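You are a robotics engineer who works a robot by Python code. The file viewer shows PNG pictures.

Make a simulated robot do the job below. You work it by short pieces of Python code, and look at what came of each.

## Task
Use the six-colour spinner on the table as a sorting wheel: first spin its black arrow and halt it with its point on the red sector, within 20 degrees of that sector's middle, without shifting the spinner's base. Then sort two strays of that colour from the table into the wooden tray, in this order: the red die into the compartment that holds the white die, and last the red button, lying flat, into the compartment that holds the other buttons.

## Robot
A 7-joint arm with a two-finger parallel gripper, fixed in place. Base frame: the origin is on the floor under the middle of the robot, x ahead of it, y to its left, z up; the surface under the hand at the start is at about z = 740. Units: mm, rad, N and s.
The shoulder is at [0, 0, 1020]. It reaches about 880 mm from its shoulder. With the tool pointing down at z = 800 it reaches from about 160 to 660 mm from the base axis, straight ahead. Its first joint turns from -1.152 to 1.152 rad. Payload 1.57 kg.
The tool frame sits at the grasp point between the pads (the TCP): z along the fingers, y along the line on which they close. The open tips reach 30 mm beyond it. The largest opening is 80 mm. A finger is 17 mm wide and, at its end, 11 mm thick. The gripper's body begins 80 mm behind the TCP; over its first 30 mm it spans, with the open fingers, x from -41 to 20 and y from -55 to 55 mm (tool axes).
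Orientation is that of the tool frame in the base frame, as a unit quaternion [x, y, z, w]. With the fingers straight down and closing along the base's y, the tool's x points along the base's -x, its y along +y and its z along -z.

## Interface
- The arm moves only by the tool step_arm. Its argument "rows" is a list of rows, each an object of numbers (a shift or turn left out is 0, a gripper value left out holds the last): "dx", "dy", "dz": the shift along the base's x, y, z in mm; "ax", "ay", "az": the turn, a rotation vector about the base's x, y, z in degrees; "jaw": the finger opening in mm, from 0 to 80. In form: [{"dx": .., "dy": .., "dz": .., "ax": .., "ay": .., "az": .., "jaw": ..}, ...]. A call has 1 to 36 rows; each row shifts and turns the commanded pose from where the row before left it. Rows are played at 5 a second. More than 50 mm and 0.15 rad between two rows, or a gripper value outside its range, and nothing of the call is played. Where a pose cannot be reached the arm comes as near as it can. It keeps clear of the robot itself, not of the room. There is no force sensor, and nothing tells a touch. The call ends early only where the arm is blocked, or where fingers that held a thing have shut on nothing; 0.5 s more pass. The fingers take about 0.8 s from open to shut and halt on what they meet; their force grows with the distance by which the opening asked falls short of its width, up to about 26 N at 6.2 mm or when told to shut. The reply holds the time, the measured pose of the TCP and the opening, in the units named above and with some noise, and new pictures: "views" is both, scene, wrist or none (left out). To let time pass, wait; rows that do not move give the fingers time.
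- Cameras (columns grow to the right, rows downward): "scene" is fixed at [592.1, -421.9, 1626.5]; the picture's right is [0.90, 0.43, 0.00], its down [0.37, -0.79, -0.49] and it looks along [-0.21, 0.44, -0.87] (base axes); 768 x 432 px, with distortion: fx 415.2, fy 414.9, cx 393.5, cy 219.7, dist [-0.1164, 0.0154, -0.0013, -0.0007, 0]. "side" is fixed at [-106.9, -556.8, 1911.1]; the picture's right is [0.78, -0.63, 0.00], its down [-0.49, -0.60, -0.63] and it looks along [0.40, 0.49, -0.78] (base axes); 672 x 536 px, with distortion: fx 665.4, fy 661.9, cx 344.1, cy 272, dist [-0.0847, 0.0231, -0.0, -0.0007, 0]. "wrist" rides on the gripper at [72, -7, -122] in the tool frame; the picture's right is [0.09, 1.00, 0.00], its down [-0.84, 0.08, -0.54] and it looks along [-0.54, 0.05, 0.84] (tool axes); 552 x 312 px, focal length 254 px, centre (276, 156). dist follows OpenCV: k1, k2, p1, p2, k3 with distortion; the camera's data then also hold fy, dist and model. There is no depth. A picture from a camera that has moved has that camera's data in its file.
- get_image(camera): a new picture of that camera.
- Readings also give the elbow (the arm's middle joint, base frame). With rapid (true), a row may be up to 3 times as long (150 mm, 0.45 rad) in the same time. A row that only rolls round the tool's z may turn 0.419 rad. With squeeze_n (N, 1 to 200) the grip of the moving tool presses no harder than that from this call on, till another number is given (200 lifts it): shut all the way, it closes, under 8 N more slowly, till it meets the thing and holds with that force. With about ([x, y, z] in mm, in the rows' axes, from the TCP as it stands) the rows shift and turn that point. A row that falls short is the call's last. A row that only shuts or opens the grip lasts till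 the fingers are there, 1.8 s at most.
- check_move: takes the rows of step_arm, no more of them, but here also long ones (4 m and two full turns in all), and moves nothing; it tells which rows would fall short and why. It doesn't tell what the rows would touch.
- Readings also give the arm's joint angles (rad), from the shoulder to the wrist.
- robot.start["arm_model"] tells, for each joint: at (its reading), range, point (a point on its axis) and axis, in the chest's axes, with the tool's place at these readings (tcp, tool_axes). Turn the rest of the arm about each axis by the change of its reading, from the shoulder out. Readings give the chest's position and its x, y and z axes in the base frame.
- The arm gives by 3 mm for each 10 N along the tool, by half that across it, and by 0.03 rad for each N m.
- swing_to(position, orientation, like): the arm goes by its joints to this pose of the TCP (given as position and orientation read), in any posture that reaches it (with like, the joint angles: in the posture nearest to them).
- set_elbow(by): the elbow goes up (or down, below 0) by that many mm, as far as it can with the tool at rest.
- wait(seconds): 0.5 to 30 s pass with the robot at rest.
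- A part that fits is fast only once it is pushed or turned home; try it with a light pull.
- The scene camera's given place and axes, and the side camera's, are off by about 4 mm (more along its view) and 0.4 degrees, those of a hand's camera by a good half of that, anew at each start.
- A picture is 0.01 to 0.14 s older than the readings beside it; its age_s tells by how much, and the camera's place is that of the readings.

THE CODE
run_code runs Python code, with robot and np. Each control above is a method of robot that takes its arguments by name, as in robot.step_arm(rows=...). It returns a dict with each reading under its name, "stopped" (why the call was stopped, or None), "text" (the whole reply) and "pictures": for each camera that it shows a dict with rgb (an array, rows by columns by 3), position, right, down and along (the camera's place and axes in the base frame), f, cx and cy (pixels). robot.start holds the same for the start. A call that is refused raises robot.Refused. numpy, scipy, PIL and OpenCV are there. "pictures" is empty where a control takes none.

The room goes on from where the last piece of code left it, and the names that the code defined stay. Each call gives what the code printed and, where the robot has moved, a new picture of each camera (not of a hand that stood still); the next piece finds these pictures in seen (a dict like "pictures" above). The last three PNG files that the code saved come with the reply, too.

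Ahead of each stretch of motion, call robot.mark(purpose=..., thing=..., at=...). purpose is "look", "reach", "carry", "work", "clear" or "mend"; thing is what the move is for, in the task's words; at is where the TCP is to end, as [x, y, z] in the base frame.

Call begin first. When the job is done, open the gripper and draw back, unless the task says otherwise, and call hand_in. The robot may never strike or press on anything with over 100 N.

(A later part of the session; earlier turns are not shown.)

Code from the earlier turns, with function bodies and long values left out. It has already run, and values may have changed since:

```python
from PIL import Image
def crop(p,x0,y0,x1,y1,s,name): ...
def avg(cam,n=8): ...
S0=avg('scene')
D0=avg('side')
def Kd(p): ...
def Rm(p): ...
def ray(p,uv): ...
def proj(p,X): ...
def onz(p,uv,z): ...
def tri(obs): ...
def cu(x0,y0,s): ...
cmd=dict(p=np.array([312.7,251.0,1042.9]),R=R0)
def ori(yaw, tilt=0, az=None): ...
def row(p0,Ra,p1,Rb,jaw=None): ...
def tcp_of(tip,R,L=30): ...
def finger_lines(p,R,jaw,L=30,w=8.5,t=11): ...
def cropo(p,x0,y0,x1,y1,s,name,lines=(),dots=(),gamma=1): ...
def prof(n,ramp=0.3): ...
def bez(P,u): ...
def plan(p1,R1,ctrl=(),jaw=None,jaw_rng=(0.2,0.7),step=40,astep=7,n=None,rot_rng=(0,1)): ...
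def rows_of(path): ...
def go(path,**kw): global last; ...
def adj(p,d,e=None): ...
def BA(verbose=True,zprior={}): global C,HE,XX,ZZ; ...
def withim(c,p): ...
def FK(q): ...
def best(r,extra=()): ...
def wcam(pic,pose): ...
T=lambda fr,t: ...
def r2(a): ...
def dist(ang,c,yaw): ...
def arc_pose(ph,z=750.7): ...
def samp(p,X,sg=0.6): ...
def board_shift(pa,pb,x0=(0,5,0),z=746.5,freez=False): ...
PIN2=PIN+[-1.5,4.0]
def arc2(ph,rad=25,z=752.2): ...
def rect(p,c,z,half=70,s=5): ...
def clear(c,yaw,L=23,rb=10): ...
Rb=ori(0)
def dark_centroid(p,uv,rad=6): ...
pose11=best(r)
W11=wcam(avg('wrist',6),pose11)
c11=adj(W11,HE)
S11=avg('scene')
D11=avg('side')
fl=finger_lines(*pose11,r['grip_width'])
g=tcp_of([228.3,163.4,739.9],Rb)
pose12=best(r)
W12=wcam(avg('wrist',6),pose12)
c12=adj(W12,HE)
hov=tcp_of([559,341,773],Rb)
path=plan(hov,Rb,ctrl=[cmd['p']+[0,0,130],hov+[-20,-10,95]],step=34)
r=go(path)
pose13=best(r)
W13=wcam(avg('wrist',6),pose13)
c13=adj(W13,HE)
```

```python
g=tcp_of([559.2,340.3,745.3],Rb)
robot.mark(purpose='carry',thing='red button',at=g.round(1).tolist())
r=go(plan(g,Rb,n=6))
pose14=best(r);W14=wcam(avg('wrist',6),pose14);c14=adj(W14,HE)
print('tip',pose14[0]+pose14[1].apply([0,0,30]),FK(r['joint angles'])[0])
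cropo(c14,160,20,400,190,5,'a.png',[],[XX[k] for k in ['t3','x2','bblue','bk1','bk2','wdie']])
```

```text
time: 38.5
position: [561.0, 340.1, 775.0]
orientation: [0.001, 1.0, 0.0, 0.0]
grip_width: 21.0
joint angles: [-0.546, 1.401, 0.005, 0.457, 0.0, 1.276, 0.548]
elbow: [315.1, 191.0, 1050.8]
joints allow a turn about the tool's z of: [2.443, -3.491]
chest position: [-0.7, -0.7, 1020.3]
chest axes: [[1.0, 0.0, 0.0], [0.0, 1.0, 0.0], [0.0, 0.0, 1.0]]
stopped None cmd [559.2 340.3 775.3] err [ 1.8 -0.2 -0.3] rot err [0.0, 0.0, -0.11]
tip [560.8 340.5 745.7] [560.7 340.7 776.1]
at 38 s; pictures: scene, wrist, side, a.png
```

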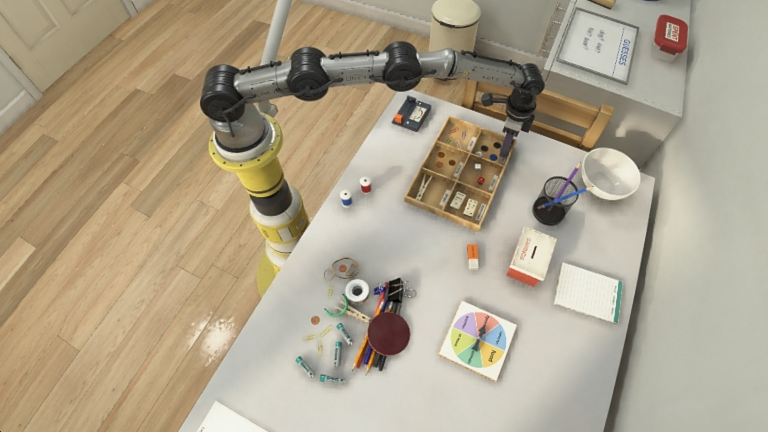

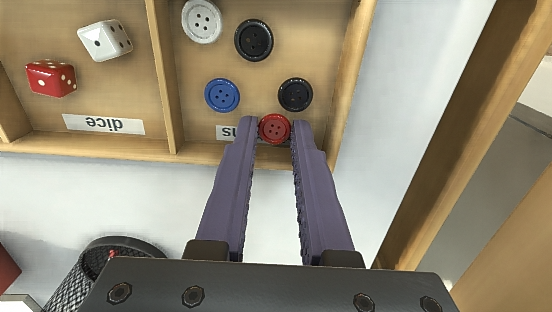

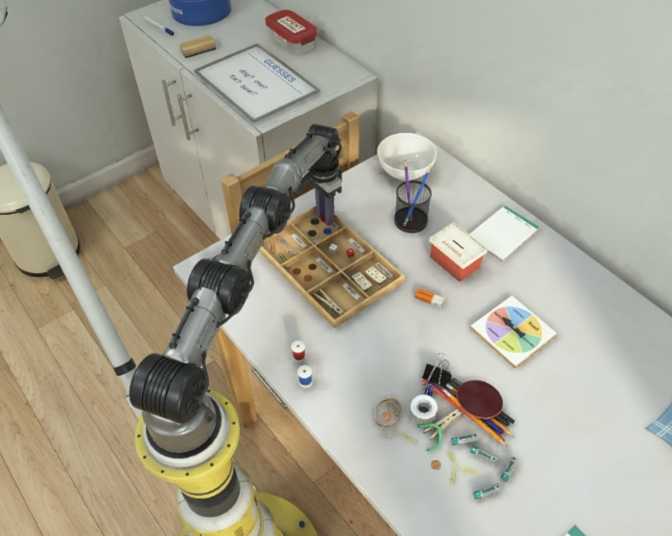

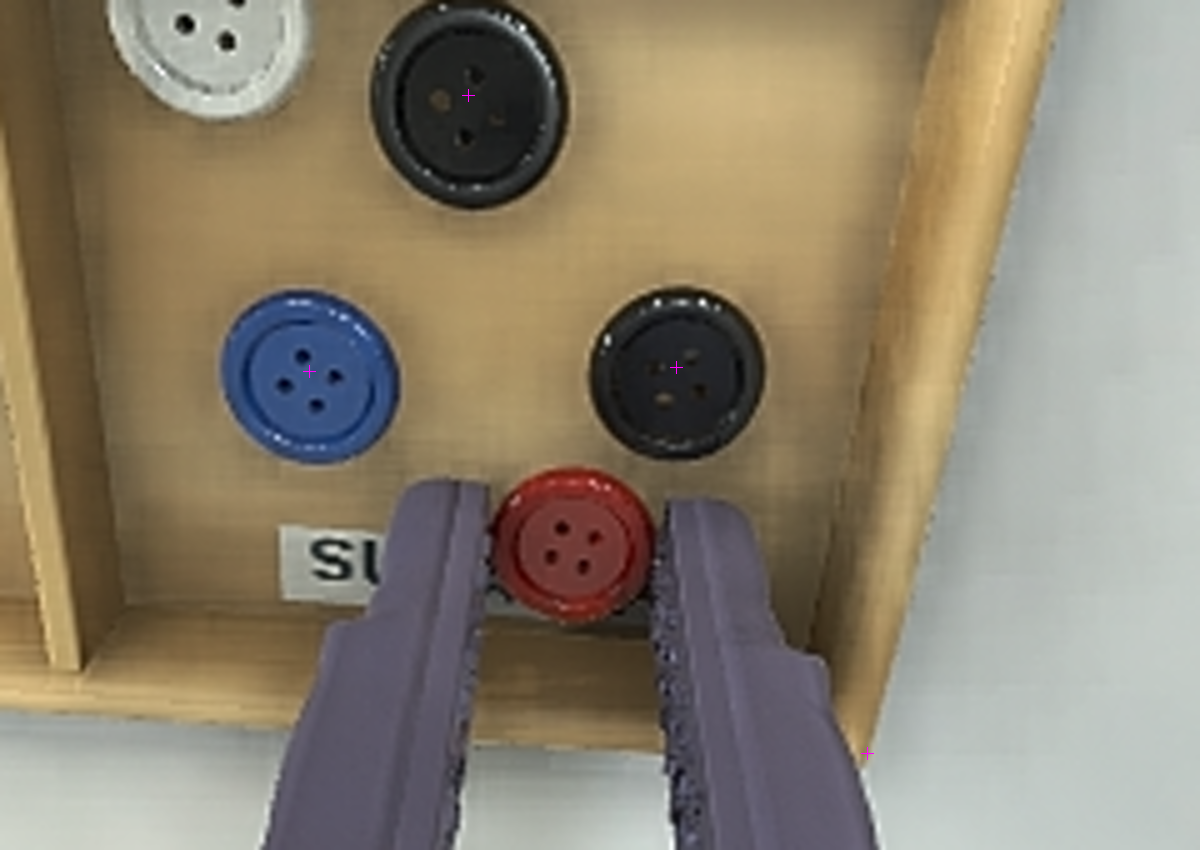

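```python
end=np.array([505,308,900.])
robot.mark(purpose='clear',thing='red button',at=end.tolist())
r=go([(cmd['p'],Rb,27)])
if r['grip_width']>24.5:
    path=plan(end,Rb,ctrl=[cmd['p']+[-2,-1,85]],jaw=80,jaw_rng=(.4,1),step=32)
    print(robot.check_move(rows=rows_of(path))['text'])
    r=go(path)
pose15=best(r);W15=wcam(avg('wrist',6),pose15);S15=avg('scene');D15=avg('side')
print('scene',board_shift(withim('S',S0),withim('S',S15)),'side',board_shift(withim('D',D0),withim('D',D15)))
crop(W15,150,20,400,170,5,'a.png')
Image.fromarray(np.hstack([rect(withim('S',S15),PIN2,754),rect(withim('D',D15),PIN2,754)])).save('b.png')
Image.fromarray(np.hstack([cropo(S0,280,80,660,410,2,None),cropo(S15,280,80,660,410,2,None)])).save('c.png')
```

```text
time: 39.0
position: [561.0, 340.1, 775.0]
orientation: [0.001, 1.0, 0.0, 0.0]
grip_width: 27.5
joint angles: [-0.546, 1.401, 0.005, 0.457, 0.0, 1.276, 0.548]
elbow: [315.1, 191.0, 1050.8]
joints allow a turn about the tool's z of: [2.443, -3.491]
chest position: [-0.7, -0.7, 1020.3]
chest axes: [[1.0, 0.0, 0.0], [0.0, 1.0, 0.0], [0.0, 0.0, 1.0]]
stopped None cmd [559.2 340.3 775.3] err [ 1.8 -0.2 -0.3] rot err [0.0, 0.0, -0.11]
every row is in reach
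time: 40.7
position: [504.7, 307.1, 900.8]
orientation: [0.001, 1.0, 0.0, 0.0]
grip_width: 80.2
joint angles: [-0.546, 0.855, 0.176, 0.951, 0.002, 1.159, 0.546]
elbow: [267.2, 163.6, 1211.6]
joints allow a turn about the tool's z of: [2.443, -3.491]
chest position: [-0.7, -0.7, 1020.3]
chest axes: [[1.0, 0.0, 0.0], [0.0, 1.0, 0.0], [0.0, 0.0, 1.0]]
stopped None cmd [505. 308. 900.] err [-0.3 -0.9  0.8] rot err [0.0, 0.0, -0.11]
scene ([-1.41, 4.16, -0.54], 5684) side ([-1.38, 4.18, -0.58], 6472)
at 41 s; pictures: scene, wrist, side, a.png, b.png, c.png
```

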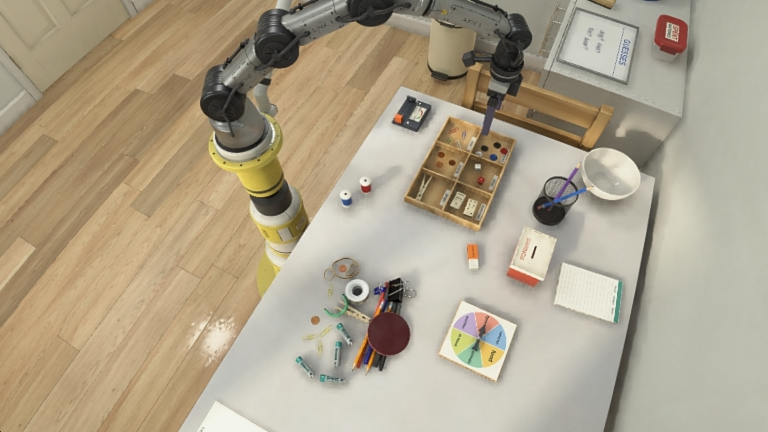

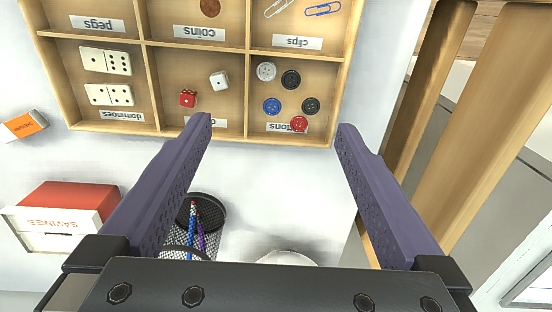

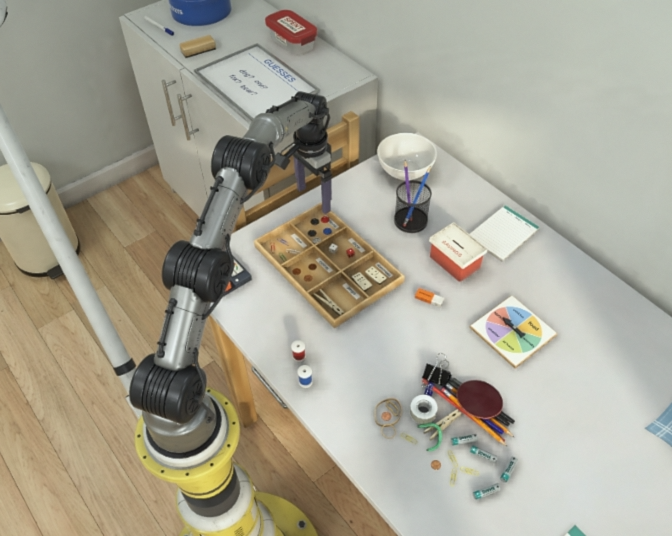

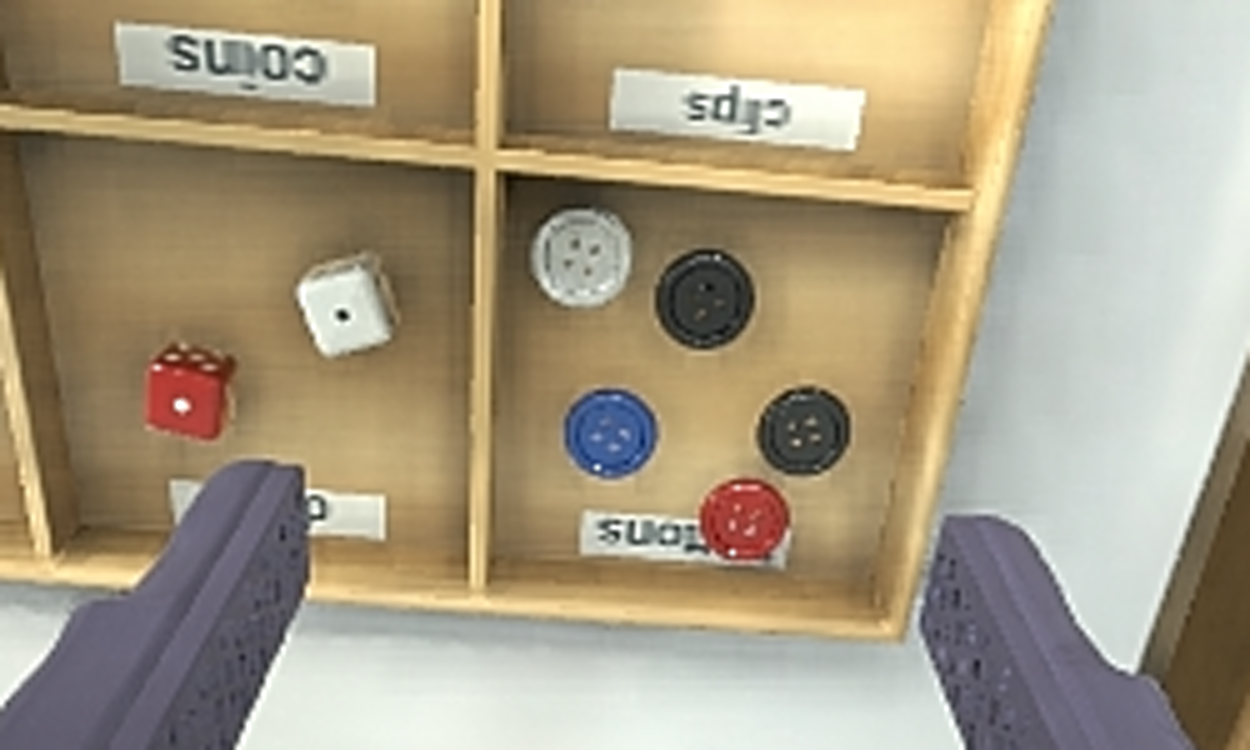

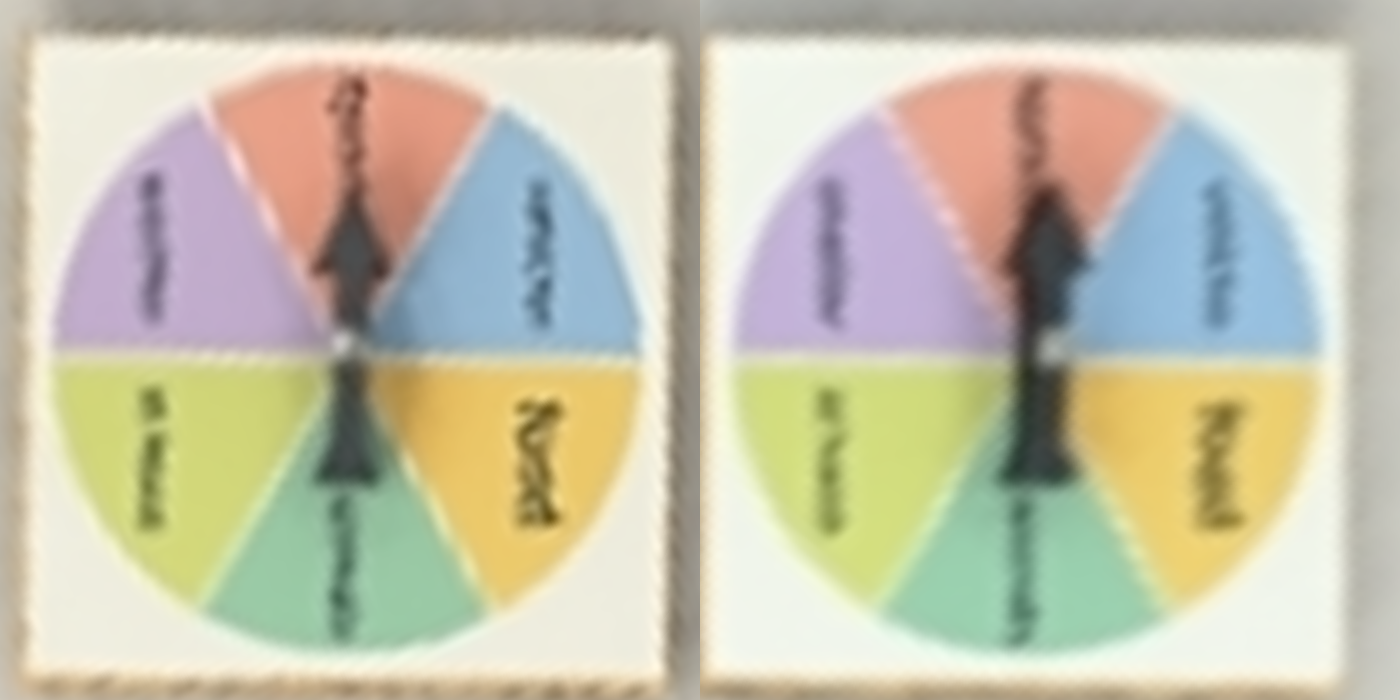

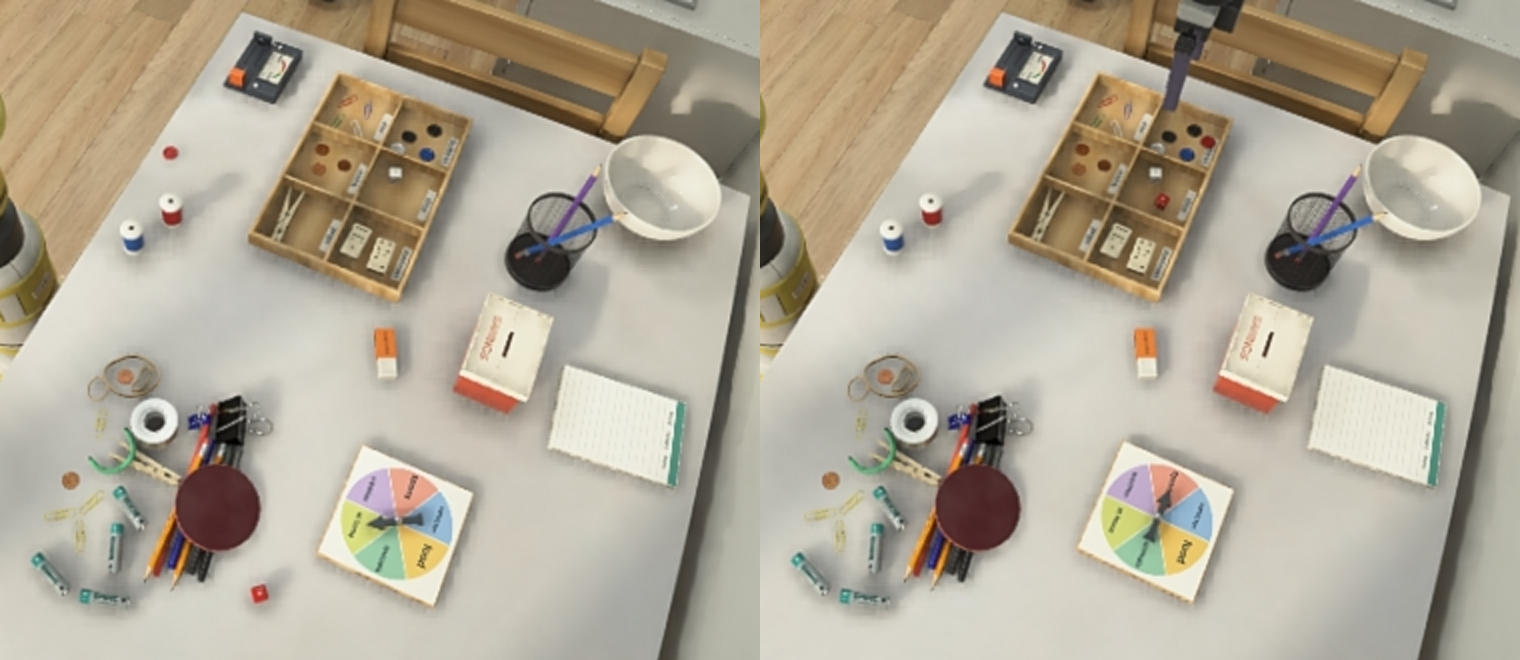

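Request:
hand_in()

```text
Handed in.
```

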